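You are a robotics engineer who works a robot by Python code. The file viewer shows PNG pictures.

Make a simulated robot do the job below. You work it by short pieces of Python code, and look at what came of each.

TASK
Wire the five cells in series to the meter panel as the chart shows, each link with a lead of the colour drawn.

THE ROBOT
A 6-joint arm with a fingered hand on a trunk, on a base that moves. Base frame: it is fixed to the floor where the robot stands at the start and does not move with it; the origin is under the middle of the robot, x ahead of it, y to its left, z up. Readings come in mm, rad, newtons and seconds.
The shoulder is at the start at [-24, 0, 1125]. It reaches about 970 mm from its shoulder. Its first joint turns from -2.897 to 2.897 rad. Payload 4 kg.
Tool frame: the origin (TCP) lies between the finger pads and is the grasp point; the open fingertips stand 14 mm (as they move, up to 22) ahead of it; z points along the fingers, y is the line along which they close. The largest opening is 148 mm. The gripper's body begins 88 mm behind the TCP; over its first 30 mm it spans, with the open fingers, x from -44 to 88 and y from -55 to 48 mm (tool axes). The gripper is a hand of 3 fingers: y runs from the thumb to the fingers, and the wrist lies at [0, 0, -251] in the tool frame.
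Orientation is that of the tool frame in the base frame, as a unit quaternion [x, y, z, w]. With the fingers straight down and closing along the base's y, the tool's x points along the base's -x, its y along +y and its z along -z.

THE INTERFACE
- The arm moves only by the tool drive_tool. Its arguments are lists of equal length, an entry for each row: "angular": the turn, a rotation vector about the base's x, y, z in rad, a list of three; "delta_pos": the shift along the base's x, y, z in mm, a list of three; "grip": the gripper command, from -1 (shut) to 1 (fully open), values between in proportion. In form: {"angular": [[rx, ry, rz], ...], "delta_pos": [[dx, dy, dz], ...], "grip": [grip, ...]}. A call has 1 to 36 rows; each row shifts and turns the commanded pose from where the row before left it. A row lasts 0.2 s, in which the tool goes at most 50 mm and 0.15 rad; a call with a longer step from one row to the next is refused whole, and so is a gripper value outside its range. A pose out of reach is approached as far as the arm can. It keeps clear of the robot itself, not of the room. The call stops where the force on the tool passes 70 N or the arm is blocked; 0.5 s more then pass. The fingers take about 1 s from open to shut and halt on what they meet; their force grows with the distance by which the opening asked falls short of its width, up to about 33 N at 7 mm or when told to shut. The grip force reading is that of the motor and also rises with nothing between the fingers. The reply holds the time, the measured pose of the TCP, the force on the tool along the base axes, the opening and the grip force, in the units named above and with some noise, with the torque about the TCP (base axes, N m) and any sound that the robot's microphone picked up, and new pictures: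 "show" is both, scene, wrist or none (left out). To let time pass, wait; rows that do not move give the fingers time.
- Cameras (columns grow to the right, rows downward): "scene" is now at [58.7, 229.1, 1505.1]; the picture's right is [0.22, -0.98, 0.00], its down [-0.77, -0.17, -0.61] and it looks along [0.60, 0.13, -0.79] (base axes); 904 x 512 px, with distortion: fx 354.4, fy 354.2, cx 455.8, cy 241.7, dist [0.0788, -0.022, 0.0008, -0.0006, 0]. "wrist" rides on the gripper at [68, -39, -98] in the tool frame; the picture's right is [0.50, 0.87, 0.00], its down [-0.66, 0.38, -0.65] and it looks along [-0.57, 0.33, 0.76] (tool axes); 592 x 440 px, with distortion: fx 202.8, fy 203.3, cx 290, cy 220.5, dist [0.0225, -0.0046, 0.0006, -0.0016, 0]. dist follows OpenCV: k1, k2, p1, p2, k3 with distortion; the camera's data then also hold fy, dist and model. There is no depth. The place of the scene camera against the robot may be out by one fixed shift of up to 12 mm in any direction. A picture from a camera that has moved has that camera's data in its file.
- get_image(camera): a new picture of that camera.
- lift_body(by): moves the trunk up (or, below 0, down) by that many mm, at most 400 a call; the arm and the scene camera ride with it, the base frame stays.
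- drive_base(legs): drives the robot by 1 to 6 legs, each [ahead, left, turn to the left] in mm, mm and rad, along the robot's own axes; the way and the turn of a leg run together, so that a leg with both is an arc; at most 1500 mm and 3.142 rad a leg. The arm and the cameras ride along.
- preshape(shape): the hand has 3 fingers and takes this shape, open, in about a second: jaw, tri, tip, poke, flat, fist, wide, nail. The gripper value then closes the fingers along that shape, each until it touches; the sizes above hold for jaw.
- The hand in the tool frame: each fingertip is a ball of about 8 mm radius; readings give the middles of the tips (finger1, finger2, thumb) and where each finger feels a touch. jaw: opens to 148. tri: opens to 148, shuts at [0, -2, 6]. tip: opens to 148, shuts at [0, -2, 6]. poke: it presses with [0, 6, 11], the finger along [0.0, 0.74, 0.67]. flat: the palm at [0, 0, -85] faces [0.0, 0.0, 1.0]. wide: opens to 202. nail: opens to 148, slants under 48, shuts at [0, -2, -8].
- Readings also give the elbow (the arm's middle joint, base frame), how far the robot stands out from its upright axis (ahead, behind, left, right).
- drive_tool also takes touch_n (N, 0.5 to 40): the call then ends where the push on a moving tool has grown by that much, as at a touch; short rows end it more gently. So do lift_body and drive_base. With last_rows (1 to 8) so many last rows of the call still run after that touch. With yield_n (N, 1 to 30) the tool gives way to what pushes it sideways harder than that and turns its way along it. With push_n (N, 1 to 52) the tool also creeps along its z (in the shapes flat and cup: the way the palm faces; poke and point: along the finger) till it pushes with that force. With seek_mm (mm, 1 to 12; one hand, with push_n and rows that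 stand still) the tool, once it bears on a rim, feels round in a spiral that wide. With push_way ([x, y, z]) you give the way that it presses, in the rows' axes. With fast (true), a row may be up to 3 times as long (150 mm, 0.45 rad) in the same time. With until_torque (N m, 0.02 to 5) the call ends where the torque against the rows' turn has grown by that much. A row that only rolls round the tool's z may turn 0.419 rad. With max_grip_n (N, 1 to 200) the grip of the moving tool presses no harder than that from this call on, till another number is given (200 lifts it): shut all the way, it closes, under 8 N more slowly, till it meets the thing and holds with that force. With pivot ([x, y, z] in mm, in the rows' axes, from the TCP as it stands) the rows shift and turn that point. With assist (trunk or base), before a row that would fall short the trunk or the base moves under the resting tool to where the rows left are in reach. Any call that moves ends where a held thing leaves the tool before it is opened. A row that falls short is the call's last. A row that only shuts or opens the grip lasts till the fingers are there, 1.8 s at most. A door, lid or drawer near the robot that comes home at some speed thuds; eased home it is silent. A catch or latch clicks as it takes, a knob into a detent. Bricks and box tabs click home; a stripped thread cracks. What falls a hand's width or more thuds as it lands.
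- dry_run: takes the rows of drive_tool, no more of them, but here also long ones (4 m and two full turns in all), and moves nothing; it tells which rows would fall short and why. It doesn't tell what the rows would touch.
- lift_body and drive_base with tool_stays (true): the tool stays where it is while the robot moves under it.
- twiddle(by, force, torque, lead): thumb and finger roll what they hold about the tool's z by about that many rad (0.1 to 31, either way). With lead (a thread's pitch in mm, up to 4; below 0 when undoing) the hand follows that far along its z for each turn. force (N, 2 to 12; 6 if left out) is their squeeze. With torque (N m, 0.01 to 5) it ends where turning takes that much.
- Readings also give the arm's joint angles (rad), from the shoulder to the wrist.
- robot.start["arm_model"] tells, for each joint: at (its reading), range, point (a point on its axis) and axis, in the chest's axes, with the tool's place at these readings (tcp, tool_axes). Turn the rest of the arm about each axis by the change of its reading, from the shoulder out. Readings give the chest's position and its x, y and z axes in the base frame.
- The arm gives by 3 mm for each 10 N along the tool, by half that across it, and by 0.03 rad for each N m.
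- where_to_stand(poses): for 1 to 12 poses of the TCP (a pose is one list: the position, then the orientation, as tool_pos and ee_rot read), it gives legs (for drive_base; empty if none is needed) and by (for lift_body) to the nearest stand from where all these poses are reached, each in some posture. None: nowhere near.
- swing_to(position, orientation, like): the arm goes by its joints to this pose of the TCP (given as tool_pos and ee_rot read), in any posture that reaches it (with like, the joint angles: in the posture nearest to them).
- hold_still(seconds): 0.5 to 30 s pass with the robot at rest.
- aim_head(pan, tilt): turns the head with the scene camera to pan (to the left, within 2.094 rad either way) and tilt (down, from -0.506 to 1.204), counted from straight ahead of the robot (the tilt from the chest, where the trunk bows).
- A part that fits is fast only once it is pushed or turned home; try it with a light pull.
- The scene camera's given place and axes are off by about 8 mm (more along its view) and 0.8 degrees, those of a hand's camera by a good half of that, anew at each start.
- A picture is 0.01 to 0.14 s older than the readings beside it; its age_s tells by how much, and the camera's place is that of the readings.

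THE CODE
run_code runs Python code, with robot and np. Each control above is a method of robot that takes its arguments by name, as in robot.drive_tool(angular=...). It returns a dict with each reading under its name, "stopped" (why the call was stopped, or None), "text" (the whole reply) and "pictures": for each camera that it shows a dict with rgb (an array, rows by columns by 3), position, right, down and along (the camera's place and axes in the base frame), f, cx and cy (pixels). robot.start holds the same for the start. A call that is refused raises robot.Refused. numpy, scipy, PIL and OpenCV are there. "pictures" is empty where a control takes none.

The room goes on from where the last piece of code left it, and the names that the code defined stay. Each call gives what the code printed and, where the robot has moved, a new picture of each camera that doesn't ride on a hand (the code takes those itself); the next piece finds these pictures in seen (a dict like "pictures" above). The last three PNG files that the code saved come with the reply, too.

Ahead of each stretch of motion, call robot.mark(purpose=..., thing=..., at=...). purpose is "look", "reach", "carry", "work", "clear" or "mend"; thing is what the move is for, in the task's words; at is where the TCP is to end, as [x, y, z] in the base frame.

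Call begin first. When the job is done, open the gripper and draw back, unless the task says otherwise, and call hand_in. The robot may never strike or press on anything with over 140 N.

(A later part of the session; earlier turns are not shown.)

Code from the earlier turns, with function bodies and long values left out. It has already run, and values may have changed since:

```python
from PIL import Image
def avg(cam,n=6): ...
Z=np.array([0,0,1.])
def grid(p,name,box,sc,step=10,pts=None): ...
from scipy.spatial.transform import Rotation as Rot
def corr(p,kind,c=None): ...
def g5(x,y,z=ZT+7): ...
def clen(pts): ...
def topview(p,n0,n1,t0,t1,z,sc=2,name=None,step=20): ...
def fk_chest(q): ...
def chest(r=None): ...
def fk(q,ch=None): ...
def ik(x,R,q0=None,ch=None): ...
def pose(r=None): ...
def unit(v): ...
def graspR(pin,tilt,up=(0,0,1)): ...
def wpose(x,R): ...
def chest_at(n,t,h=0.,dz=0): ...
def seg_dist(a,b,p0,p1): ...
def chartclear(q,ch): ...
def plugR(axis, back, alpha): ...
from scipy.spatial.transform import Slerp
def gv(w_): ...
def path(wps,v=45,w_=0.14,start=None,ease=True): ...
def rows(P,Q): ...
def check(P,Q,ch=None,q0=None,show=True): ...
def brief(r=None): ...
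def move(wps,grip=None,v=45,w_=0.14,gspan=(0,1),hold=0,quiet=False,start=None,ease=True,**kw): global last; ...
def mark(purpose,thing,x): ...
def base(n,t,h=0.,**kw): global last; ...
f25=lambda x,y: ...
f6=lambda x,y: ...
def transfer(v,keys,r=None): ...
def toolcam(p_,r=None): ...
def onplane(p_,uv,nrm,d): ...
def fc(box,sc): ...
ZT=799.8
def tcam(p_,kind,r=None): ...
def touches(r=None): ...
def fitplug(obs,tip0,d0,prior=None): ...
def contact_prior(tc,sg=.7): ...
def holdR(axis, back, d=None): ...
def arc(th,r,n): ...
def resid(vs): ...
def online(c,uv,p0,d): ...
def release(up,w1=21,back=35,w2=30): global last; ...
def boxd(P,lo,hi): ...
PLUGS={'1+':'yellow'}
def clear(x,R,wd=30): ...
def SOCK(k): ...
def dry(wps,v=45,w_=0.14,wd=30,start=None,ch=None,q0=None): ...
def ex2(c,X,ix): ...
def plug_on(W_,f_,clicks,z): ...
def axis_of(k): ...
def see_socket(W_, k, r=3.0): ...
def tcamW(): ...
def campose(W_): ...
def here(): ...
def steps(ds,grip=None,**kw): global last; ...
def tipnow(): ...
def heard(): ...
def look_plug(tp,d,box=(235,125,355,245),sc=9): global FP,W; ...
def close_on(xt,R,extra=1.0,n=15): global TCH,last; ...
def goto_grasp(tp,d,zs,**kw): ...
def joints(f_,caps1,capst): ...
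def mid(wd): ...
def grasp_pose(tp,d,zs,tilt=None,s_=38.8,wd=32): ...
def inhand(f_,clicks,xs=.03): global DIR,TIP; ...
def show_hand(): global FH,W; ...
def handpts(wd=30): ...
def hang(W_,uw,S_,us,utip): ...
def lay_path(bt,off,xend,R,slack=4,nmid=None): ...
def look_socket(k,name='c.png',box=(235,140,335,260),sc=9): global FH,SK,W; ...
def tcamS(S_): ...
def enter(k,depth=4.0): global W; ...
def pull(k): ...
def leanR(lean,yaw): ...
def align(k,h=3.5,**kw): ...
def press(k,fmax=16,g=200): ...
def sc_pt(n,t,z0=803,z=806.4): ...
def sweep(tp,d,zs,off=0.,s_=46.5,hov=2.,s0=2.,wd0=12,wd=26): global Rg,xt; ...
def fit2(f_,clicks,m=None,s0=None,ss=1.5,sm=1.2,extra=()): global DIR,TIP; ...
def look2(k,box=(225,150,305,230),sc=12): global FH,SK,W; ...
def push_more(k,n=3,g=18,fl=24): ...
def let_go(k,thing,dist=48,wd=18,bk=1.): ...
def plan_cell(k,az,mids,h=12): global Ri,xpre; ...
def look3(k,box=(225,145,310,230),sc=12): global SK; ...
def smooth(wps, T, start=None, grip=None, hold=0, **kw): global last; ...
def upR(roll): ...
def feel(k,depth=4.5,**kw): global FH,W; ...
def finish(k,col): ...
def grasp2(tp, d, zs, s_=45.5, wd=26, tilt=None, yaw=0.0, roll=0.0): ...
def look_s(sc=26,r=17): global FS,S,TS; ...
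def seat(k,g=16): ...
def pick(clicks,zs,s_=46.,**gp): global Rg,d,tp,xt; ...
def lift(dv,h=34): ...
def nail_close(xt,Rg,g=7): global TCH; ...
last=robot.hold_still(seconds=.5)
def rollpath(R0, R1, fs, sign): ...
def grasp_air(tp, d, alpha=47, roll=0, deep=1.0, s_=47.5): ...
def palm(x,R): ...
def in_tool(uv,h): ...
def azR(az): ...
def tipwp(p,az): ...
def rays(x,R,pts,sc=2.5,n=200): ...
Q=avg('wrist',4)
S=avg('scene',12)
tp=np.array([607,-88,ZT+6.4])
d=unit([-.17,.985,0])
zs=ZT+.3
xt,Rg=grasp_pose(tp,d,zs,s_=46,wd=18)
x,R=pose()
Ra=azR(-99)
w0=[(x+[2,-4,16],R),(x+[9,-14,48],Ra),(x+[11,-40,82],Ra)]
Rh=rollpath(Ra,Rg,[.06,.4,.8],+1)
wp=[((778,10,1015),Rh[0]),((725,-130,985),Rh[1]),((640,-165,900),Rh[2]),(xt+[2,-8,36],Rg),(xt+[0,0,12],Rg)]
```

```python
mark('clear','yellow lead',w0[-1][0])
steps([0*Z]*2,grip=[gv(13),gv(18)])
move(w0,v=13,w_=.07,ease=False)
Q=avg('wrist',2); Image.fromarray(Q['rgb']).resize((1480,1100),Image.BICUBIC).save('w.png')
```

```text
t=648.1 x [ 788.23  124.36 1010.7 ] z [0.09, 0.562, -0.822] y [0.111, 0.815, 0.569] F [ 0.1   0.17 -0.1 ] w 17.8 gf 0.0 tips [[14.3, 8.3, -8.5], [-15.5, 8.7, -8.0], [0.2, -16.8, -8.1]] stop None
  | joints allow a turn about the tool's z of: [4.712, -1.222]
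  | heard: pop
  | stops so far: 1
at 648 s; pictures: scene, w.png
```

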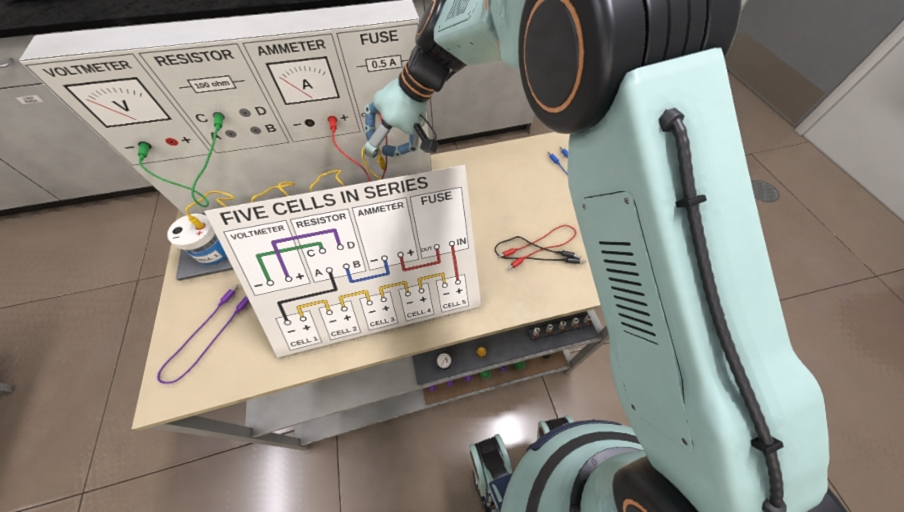

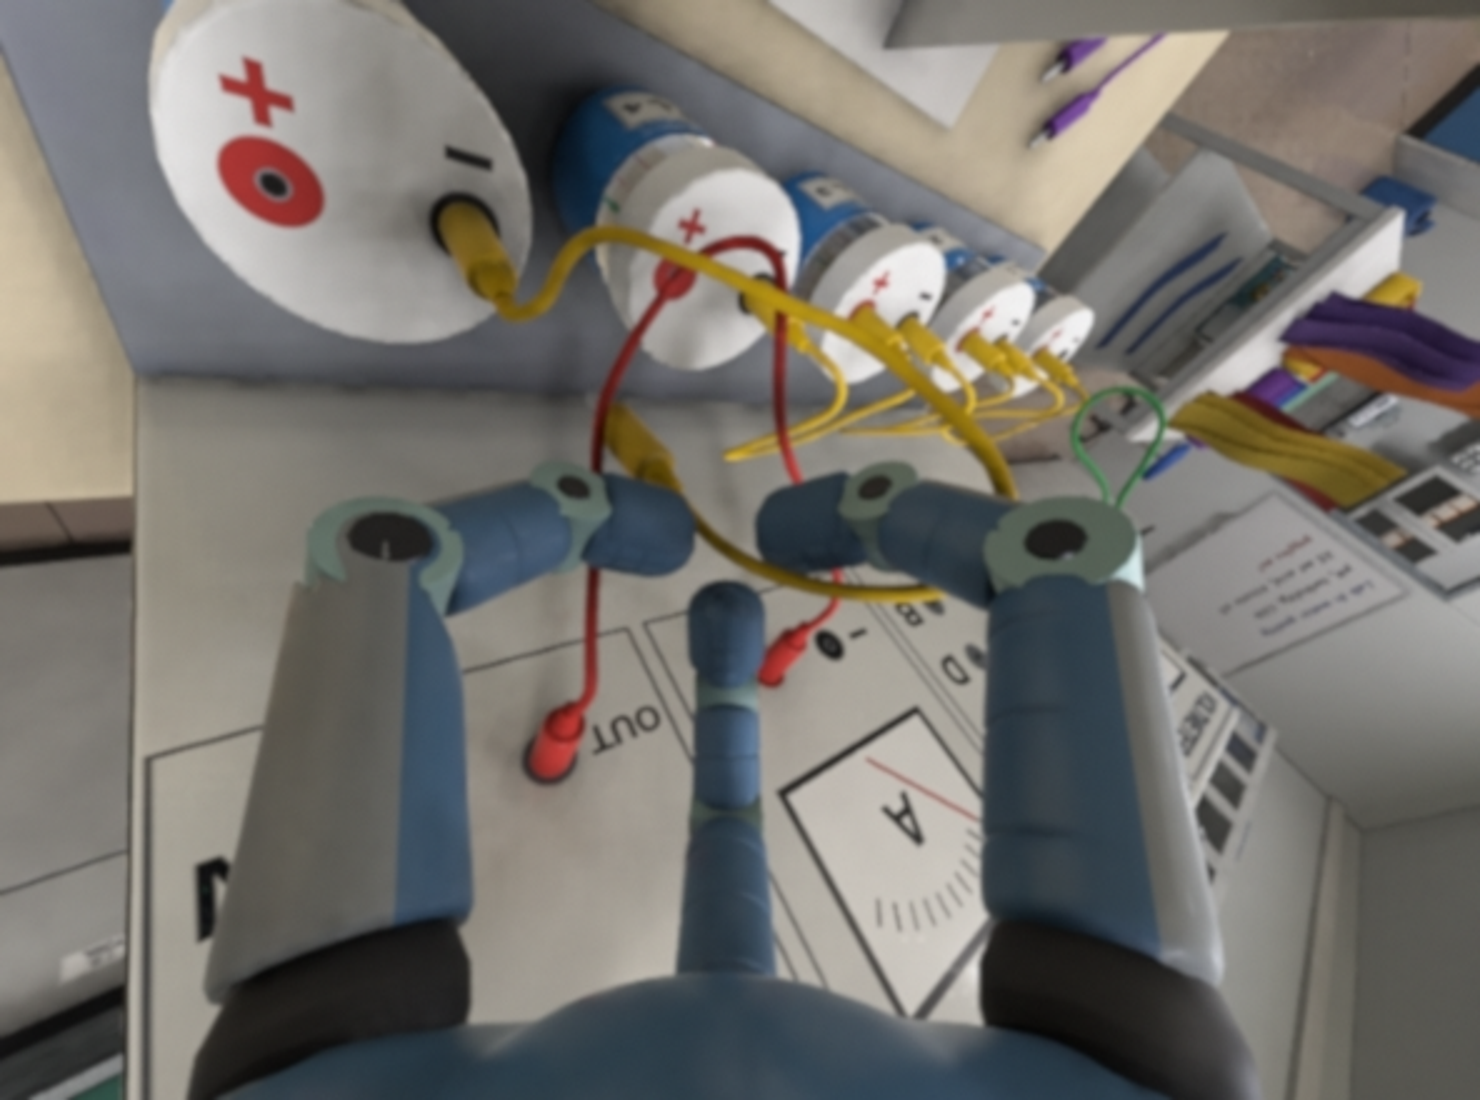

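```python
PLUGS.pop('4+')
S=avg('scene',16); FS=fc((350,105),12); grid(S,'s.png',(350,105,440,190),12,10)
W=avg('wrist',10); FW=fc((225,140),6); Q=dict(W); Q['rgb']=np.clip((W['rgb'].astype(float)/255)**.7*285,0,255).astype(np.uint8); grid(Q,'c.png',(225,140,425,280),6,10)
```

```text
at 648 s; pictures: s.png, c.png
```

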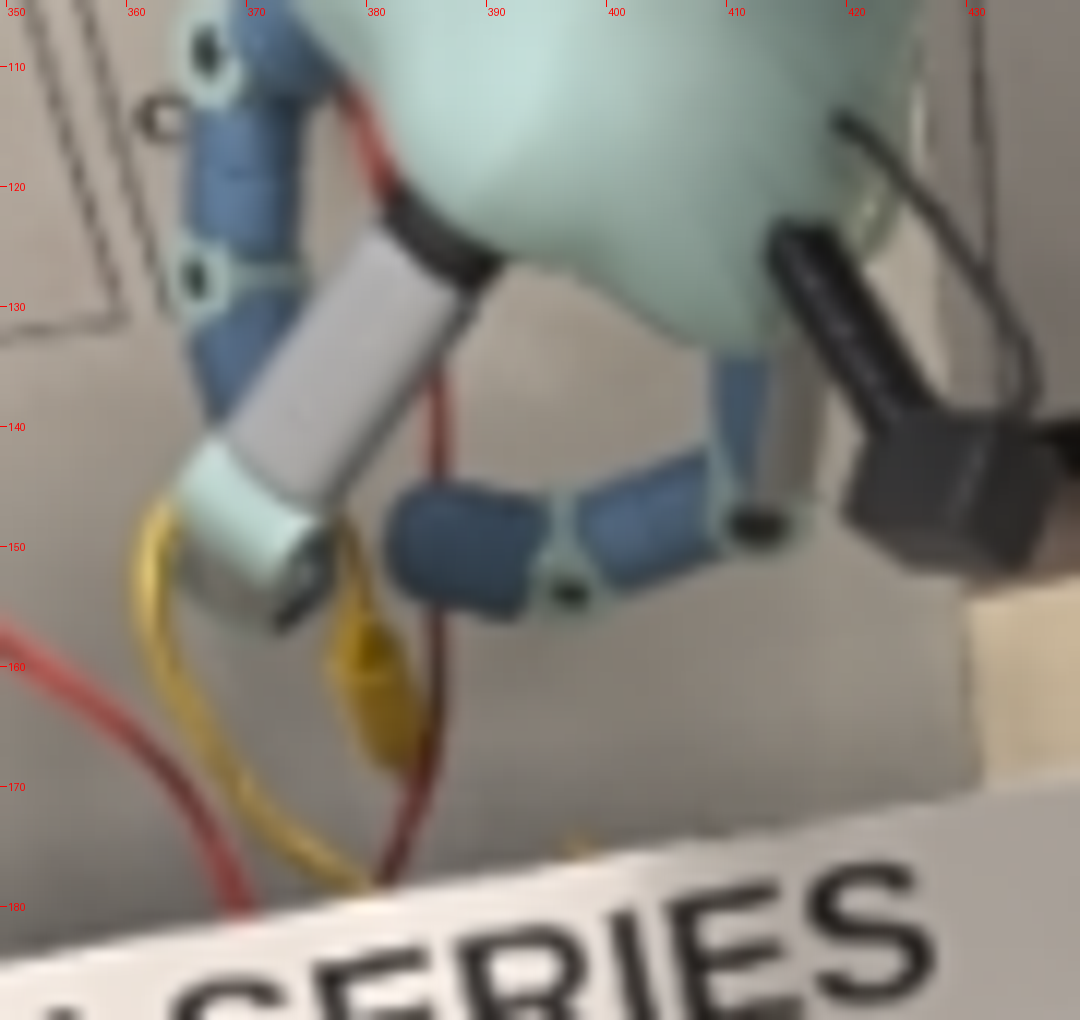

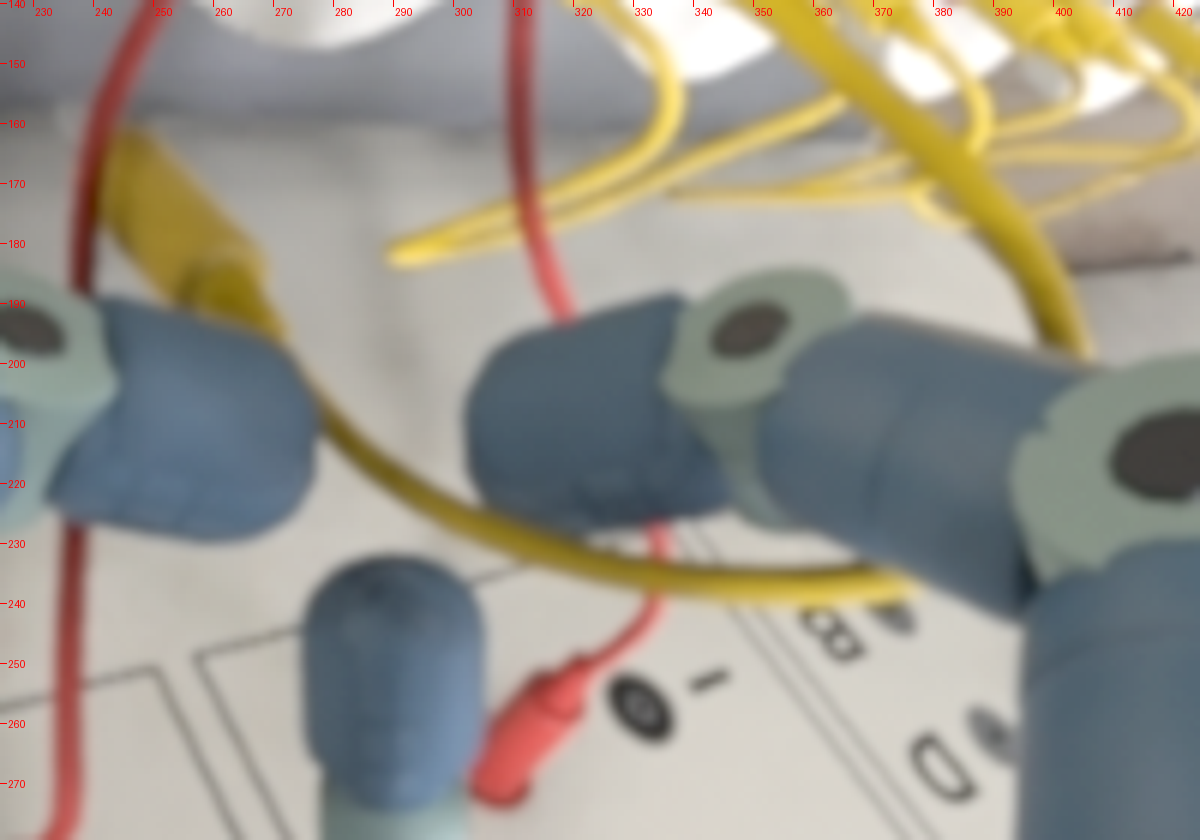

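```python
TS=tcamS(S); TW=tcamW()
ob=[(TW,'front',FW(112,172),1.),(TW,'back',FW(218,272),1.),(TS,'front',FS(403,755),.6),(TS,'back',FS(370,668),.6)]
tp_,d_=fitplug(ob,np.array([0,-45,50.]),unit([0,-.55,.83])); x,R=here(); print('rel',tp_-52*d_,'world tip',x+R@tp_,R@d_)
```

```text
tip [-11.96 -43.92  58.16] dir [-0.227, -0.551, 0.803] alpha 36.6 res [-0.6 -1.5 -0.1 -1.1 -1.3 -2.4 -0.4 -1.9 -0. ] sd [1.49 1.03 1.74]
rel [ -0.15 -15.29  16.39] world tip [801.39 118.3  938.69] [ 0.24 -0.03 -0.97]
at 648 s; pictures: none, as the robot has not moved
```

```python
x,R=here(); mark('mend','yellow plug for cell 4 +',x+[0,12,55])
steps([np.array([0,1.5,5.])]*5+[0*Z]*2,grip=[gv(14),gv(11)]+[gv(11)]*5,touch_n=2.5); brief()
def both(box=(225,140,425,280),sbox=(345,85,440,190)):
    global S,W,FS,FW
    S=avg('scene',8); FS=fc(sbox[:2],10); grid(S,'s.png',sbox,10,10)
    W=avg('wrist',5); FW=fc(box[:2],6); Q=dict(W); Q['rgb']=np.clip((W['rgb'].astype(float)/255)**.7*285,0,255).astype(np.uint8); grid(Q,'c.png',box,6,10)
both()
```

```text
t=650.0 x [ 786.97  130.97 1035.  ] z [0.09, 0.562, -0.822] y [0.111, 0.815, 0.569] F [-0.45 -0.55 -0.7 ] w 5.3 gf 1.3 tips [[7.6, 4.2, -9.9], [-7.0, 3.4, -9.3], [-0.1, -10.9, -8.5]] stop None
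  | mean force: [-0.18, 0.25, -0.15]
  | joints allow a turn about the tool's z of: [4.538, -1.222]
  | stops so far: 1
at 650 s; pictures: scene, s.png, c.png
```

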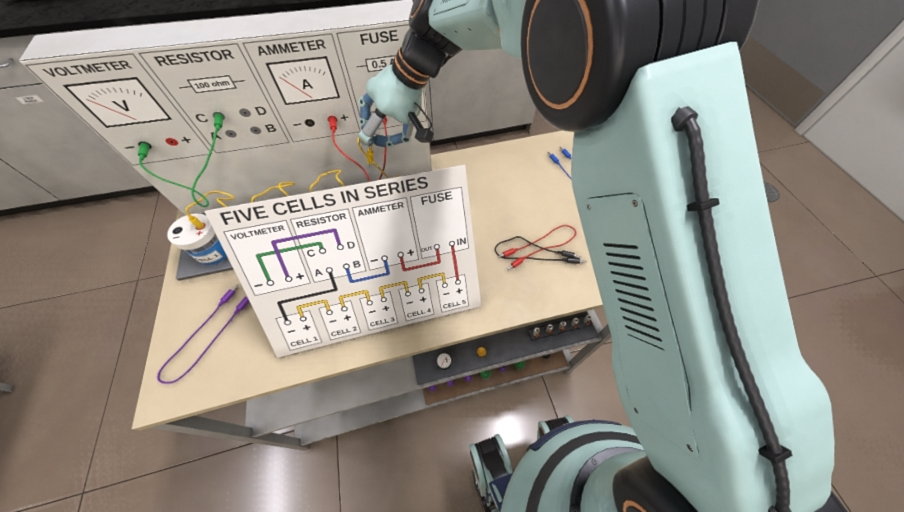

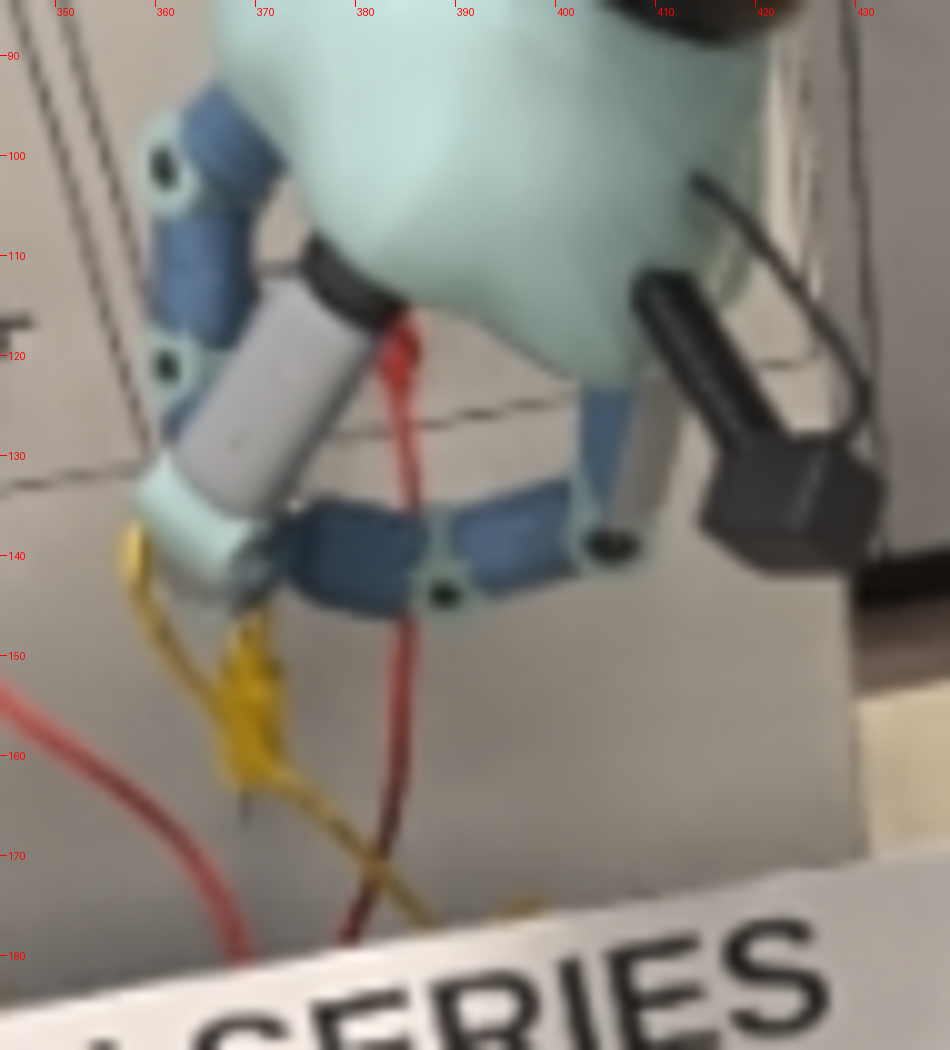

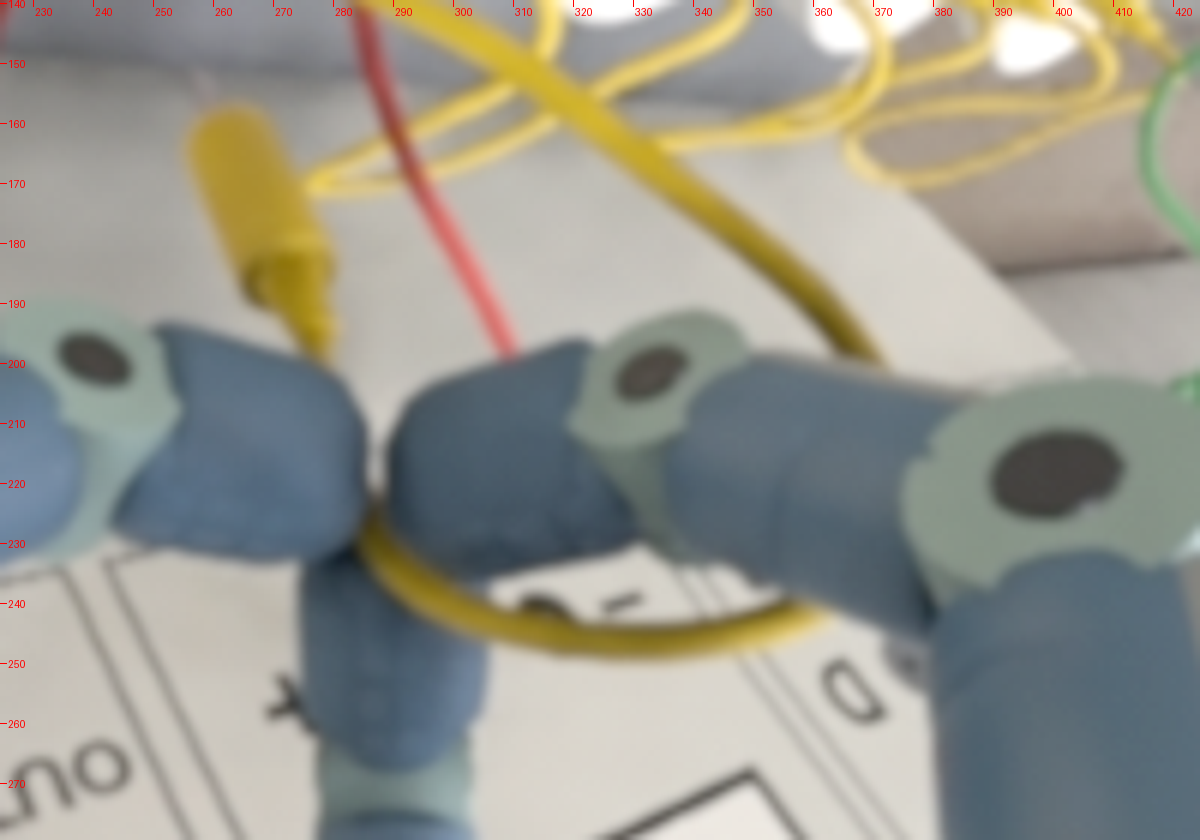

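```python
x,R=pose(); Ru=graspR(np.array([0,-1.,0]),np.radians(12)); Rh=Slerp([0,1],Rot.from_matrix([R,Ru]))([.15,.7]).as_matrix()
wp=[((786,60,1050),Rh[0]),((786,-50,1025),Rh[1]),((786,-85,990),Ru)]
o=dry(wp,v=18,w_=.08,wd=8)
```

```text
rows 15 ikerr 0.0 maxdq 0.09 chart fore/hand 208 125 q min [-0.13, 0.61, 1.18, -0.24, 1.0, -1.66] max [-0.04, 0.7, 1.29, 0.68, 1.17, -1.38] end [-0.09, 0.7, 1.19, -0.24, 1.15, -1.38]
{'panel': (48, 7, 0), 'chart': (30, 15, 0), 'table': (189, 0, 15), 'lids': (121, 11, 0), 'plugs': (51, 6, 2)}
every row is in reach
at 650 s; pictures: scene
```

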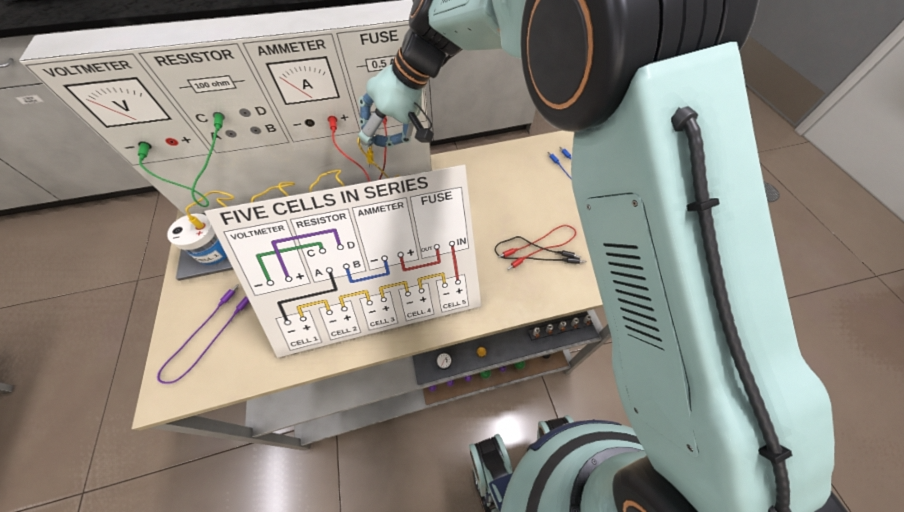

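```python
mark('mend','yellow plug for cell 4 +',wp[-1][0])
move(wp,v=16,w_=.08,hold=2)
both((225,130,425,290),(400,100,520,200))
Image.fromarray(W['rgb']).resize((1480,1100),Image.BICUBIC).save('w.png')
```

```text
t=654.3 x [787.8  -87.33 992.4 ] z [0.002, -0.209, -0.978] y [-0.001, 0.978, -0.209] F [-0.57  0.23 -1.  ] w 4.0 gf 0.6 tips [[7.6, 3.7, -9.0], [-8.2, 5.4, -8.7], [-0.1, -10.9, -8.5]] stop None
  | mean force: [-0.31, 0.25, -0.38]
  | joints allow a turn about the tool's z of: [4.363, -1.571]
  | stops so far: 1
at 655 s; pictures: scene, s.png, c.png, w.png
```

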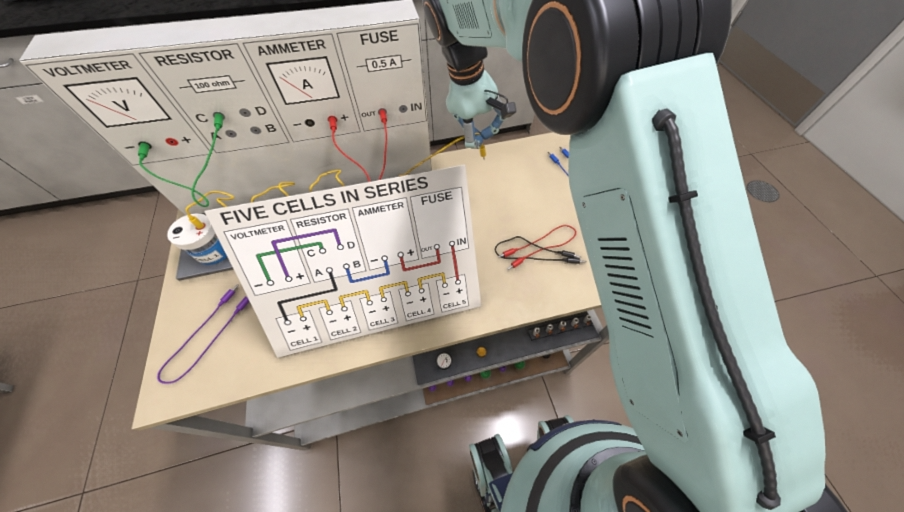

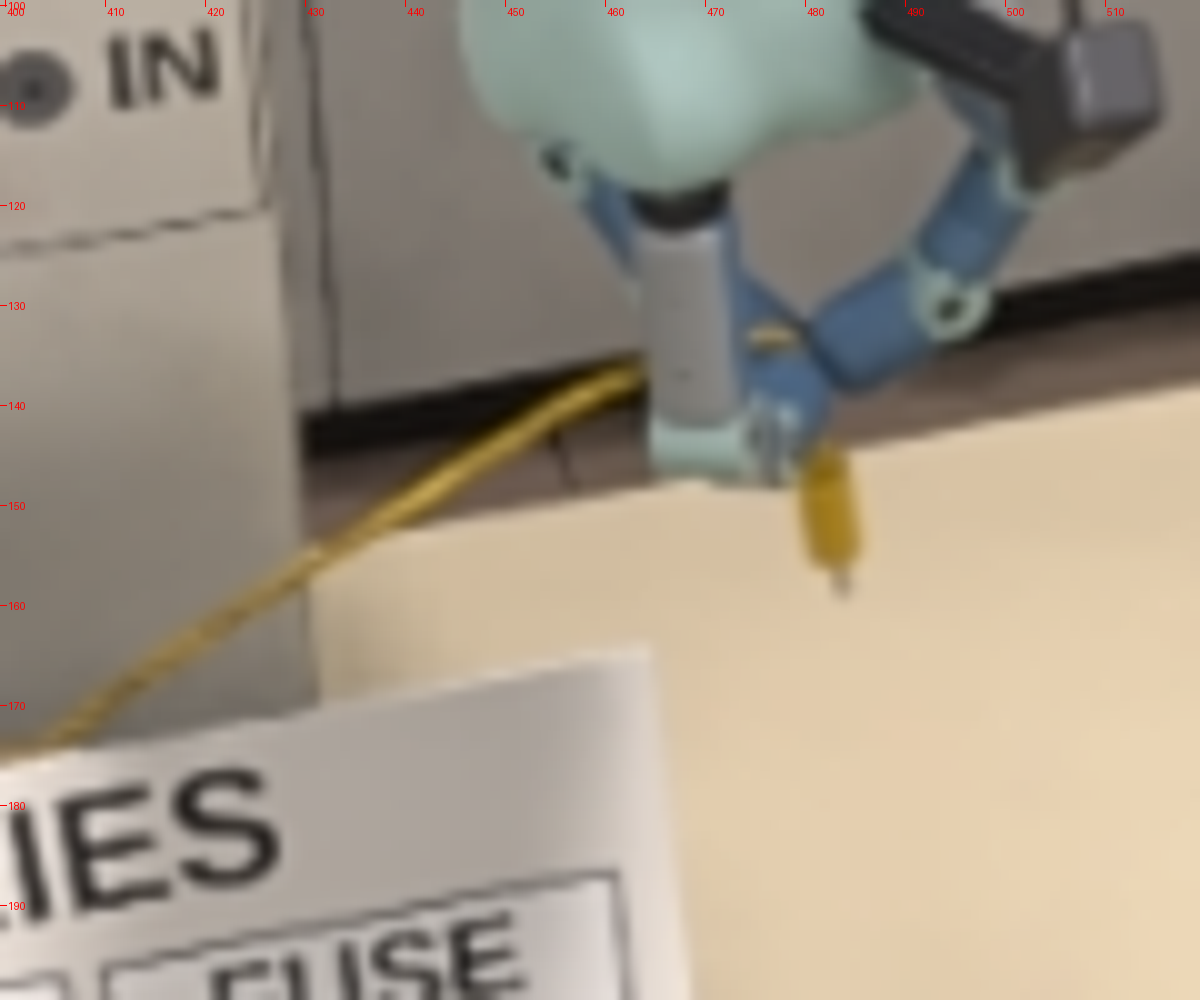

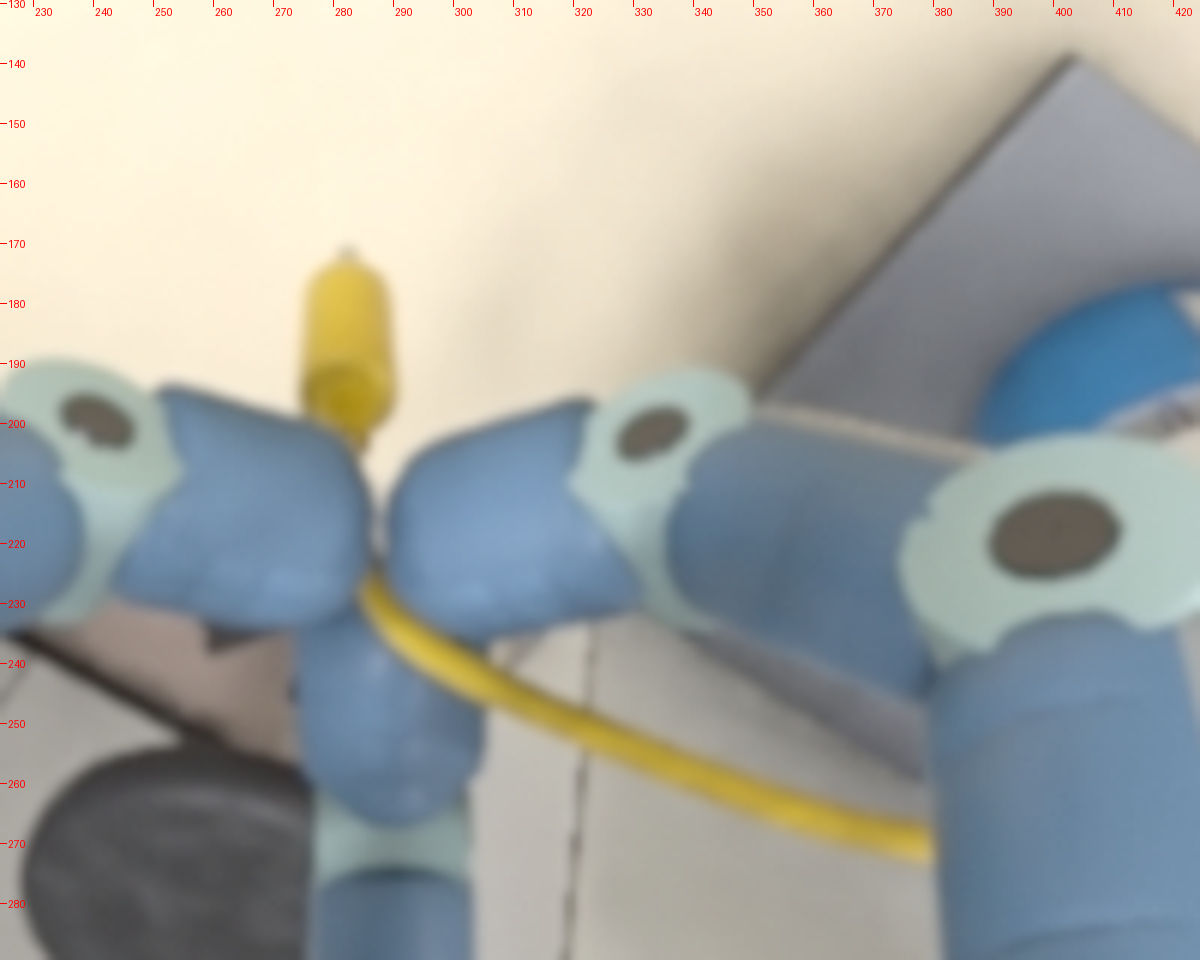

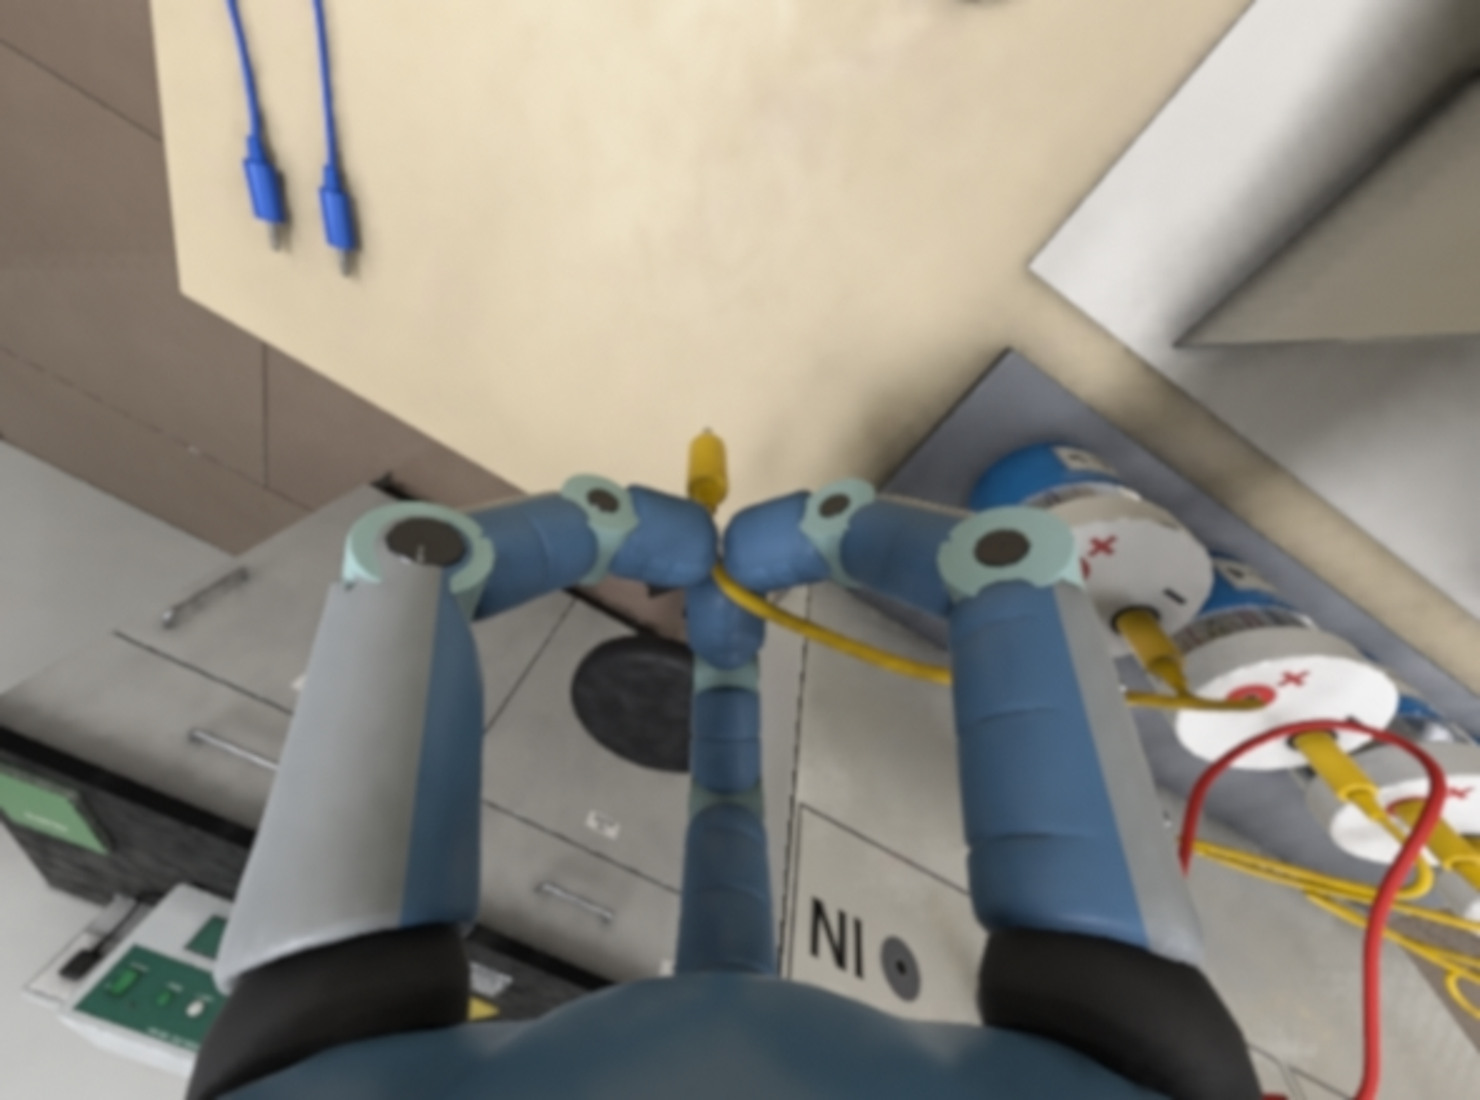

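```python
TS=tcamS(S); TW=tcamW()
ob=[(TW,'tip',FW(348,254),.6),(TW,'front',FW(348,298),1.),(TW,'back',FW(350,402),1.),(TS,'tip',FS(842,592),.6),(TS,'front',FS(835,553),.6),(TS,'back',FS(823,465),.6)]
tp_,d_=fitplug(ob,np.array([0,-25,60.]),unit([0,-.3,.9])); x,R=here(); print('rel',tp_-52*d_,'world tip',x+R@tp_,R@d_)
```

```text
tip [-8.42 -2.31 70.25] dir [-0.059, -0.001, 0.998] alpha 3.4 res [ 0.1 -0.3  0.   0.3 -0.3 -0.6 -0.1  0.  -0.3 -1.  -0.8  0.2 -0. ] sd [1.   0.54 1.7 ]
rel [-5.37 -2.27 18.34] world tip [ 795.08 -103.95  922.84] [ 0.06 -0.21 -0.98]
at 655 s; pictures: none, as the robot has not moved
```

```python
steps([np.array([0,-4.,0])]*7+[0*Z]*2,touch_n=2.5); brief()
both((245,150,345,260),(445,110,525,180))
```

```text
t=656.6 x [ 786.41 -113.96  991.5 ] z [0.003, -0.211, -0.977] y [0.001, 0.977, -0.211] F [-0.13  1.72  0.3 ] w 4.0 gf 0.6 tips [[7.5, 5.0, -8.0], [-7.2, 4.9, -7.3], [-0.5, -11.1, -8.9]] stop None
  | mean force: [-0.85, 1.24, -1.16]
  | joints allow a turn about the tool's z of: [4.363, -1.571]
  | stops so far: 1
at 657 s; pictures: scene, s.png, c.png
```

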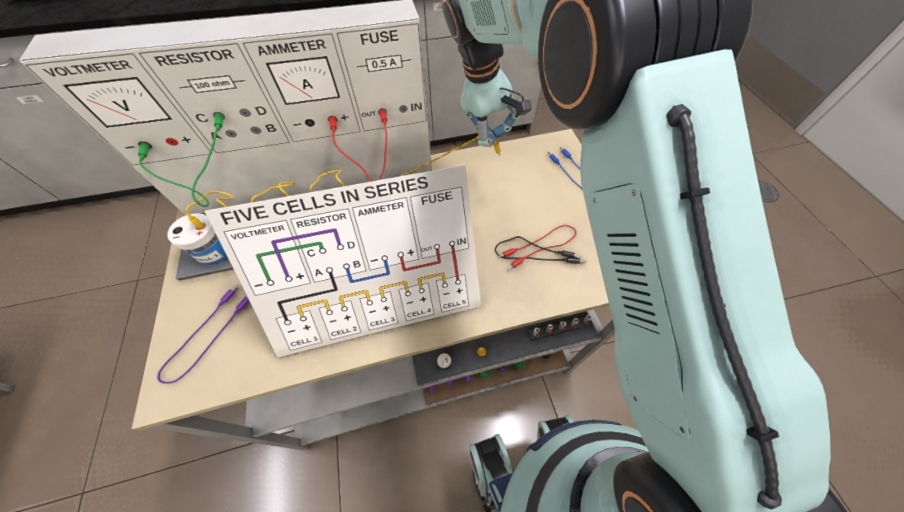

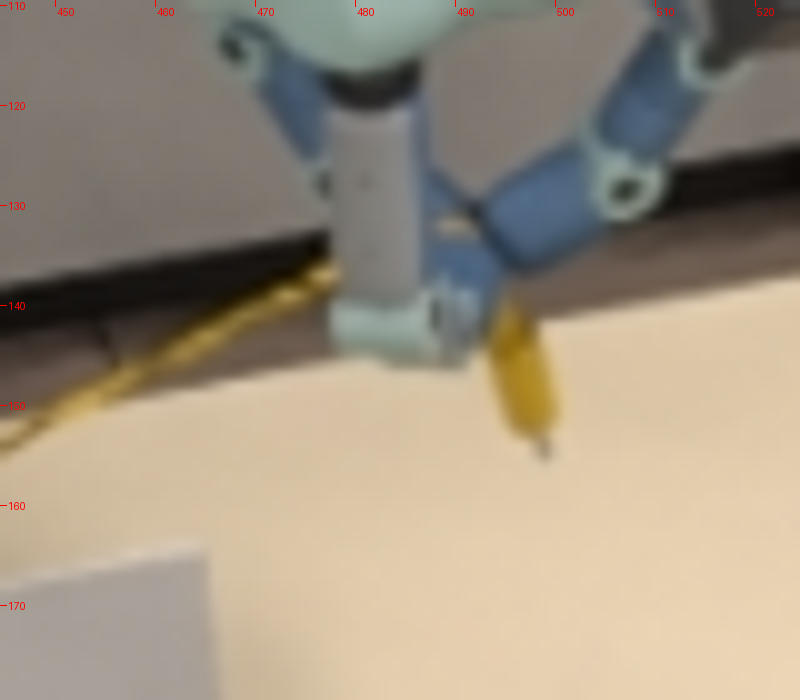

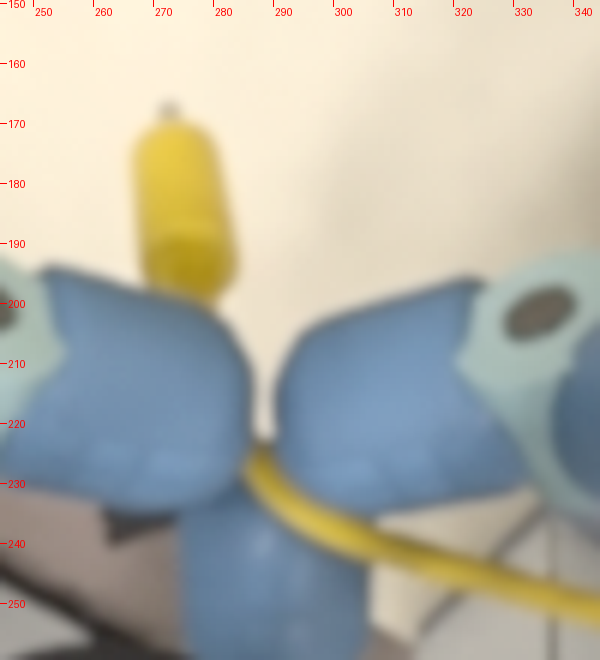

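```python
x,R=pose(); R2=graspR(np.array([0,-1.,0]),np.radians(44)); Rh=Slerp([0,1],Rot.from_matrix([R,R2]))([.55]).as_matrix()[0]
wp=[((786,-122,958),Rh),((786,-133,925),R2)]
o=dry(wp,v=7,w_=.05,wd=8)
move(wp,v=7,w_=.05,hold=2,touch_n=3.5)
both((235,140,345,260),(440,120,530,200))
```

```text
rows 13 ikerr 0.0 maxdq 0.06 chart fore/hand 111 123 q min [-0.21, 0.69, 1.18, -0.83, 1.13, -1.42] max [-0.05, 0.91, 1.22, -0.24, 1.25, -0.96] end [-0.21, 0.91, 1.18, -0.83, 1.25, -0.96]
{'panel': (58, 20, 7), 'chart': (71, 15, 11), 'table': (116, 1, 13), 'lids': (96, 17, 13), 'plugs': (75, 20, 13)}
every row is in reach
t=660.3 x [ 787.35 -131.72  925.3 ] z [-0.002, -0.683, -0.73] y [0.001, 0.73, -0.683] F [-1.44 -0.06  0.5 ] w 12.2 gf 0.1 tips [[11.8, 6.6, -8.2], [-12.9, 6.7, -8.1], [-0.2, -13.4, -8.2]] stop stopped in row 14: the held thing left the tool; the commanded pose is now the measured one
  | joints allow a turn about the tool's z of: [3.84, -1.92]
  | stops so far: 1
  | stopped in row 14: the held thing left the tool; the commanded pose is now the measured one
at 661 s; pictures: scene, s.png, c.png
```

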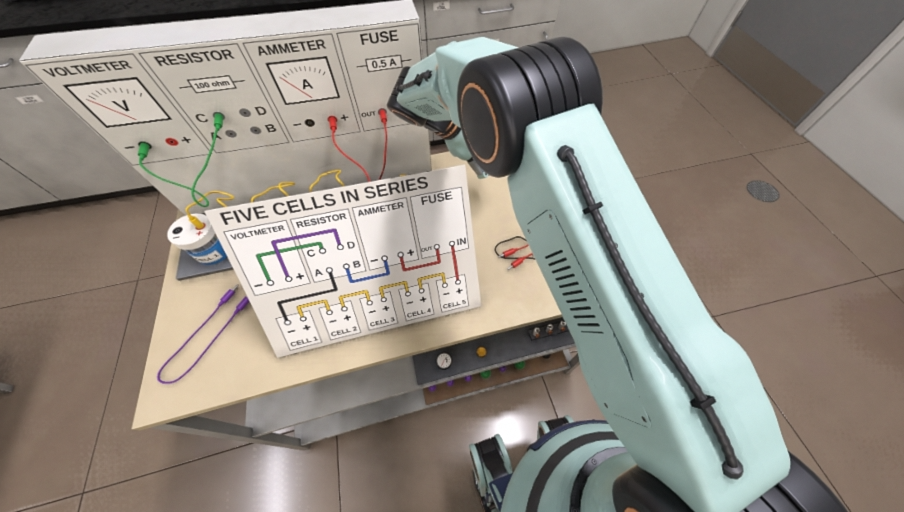

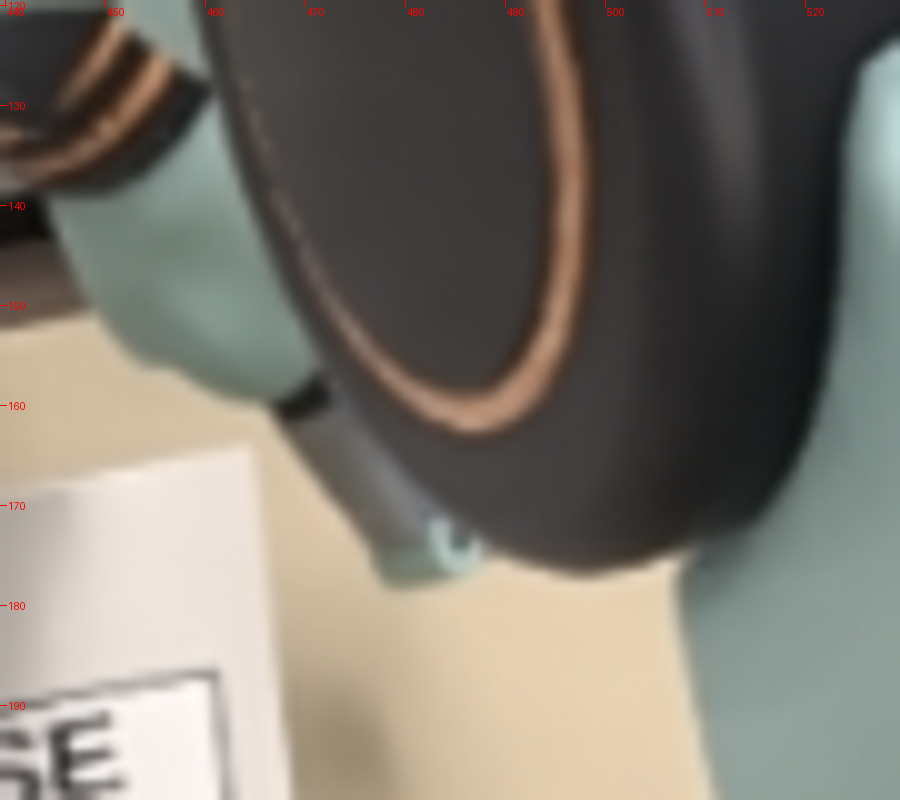

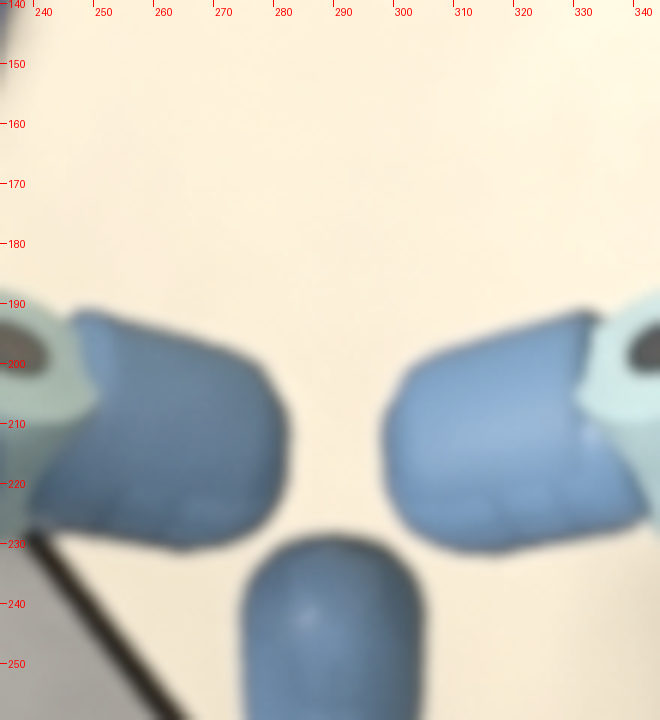

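```python
W=avg('wrist',6); Image.fromarray(W['rgb']).resize((1480,1100),Image.BICUBIC).save('w.png'); print(last['text'])
```

```text
time: 660.3
tool_pos: [741.7, 295.2, 925.3]
ee_rot: [-0.249, 0.896, -0.354, 0.098]
force: [-1.2, -0.8, 0.5]
torque: [0.0, 0.01, 0.02]
grip_width: 12.2
gripper_force: 0.1
shape: nail
fingertips: [[11.8, 6.6, -8.2], [-12.9, 6.7, -8.1], [-0.2, -13.4, -8.2]]
joint angles: [-0.202, 0.915, 0.0, 1.171, -0.812, 1.25, -0.969]
elbow: [431.9, 234.4, 1285.3]
joints allow a turn about the tool's z of: [3.84, -1.92]
trunk travel left (down, up): [-278.0, 39.0]
robot x, y, heading: [205.3, 18.5, 0.549]
stands out: [669.0, 276.0, 348.0, 260.0]
chest position: [155.8, -8.1, 1132.3]
chest axes: [[0.8494, 0.5117, -0.1292], [-0.516, 0.8566, 0.0], [0.1107, 0.0666, 0.9916]]
head pan, tilt: [-0.25, 0.998]
stops so far: 1
stopped in row 14: the held thing left the tool; the commanded pose is now the measured one
at 661 s; pictures: w.png
```

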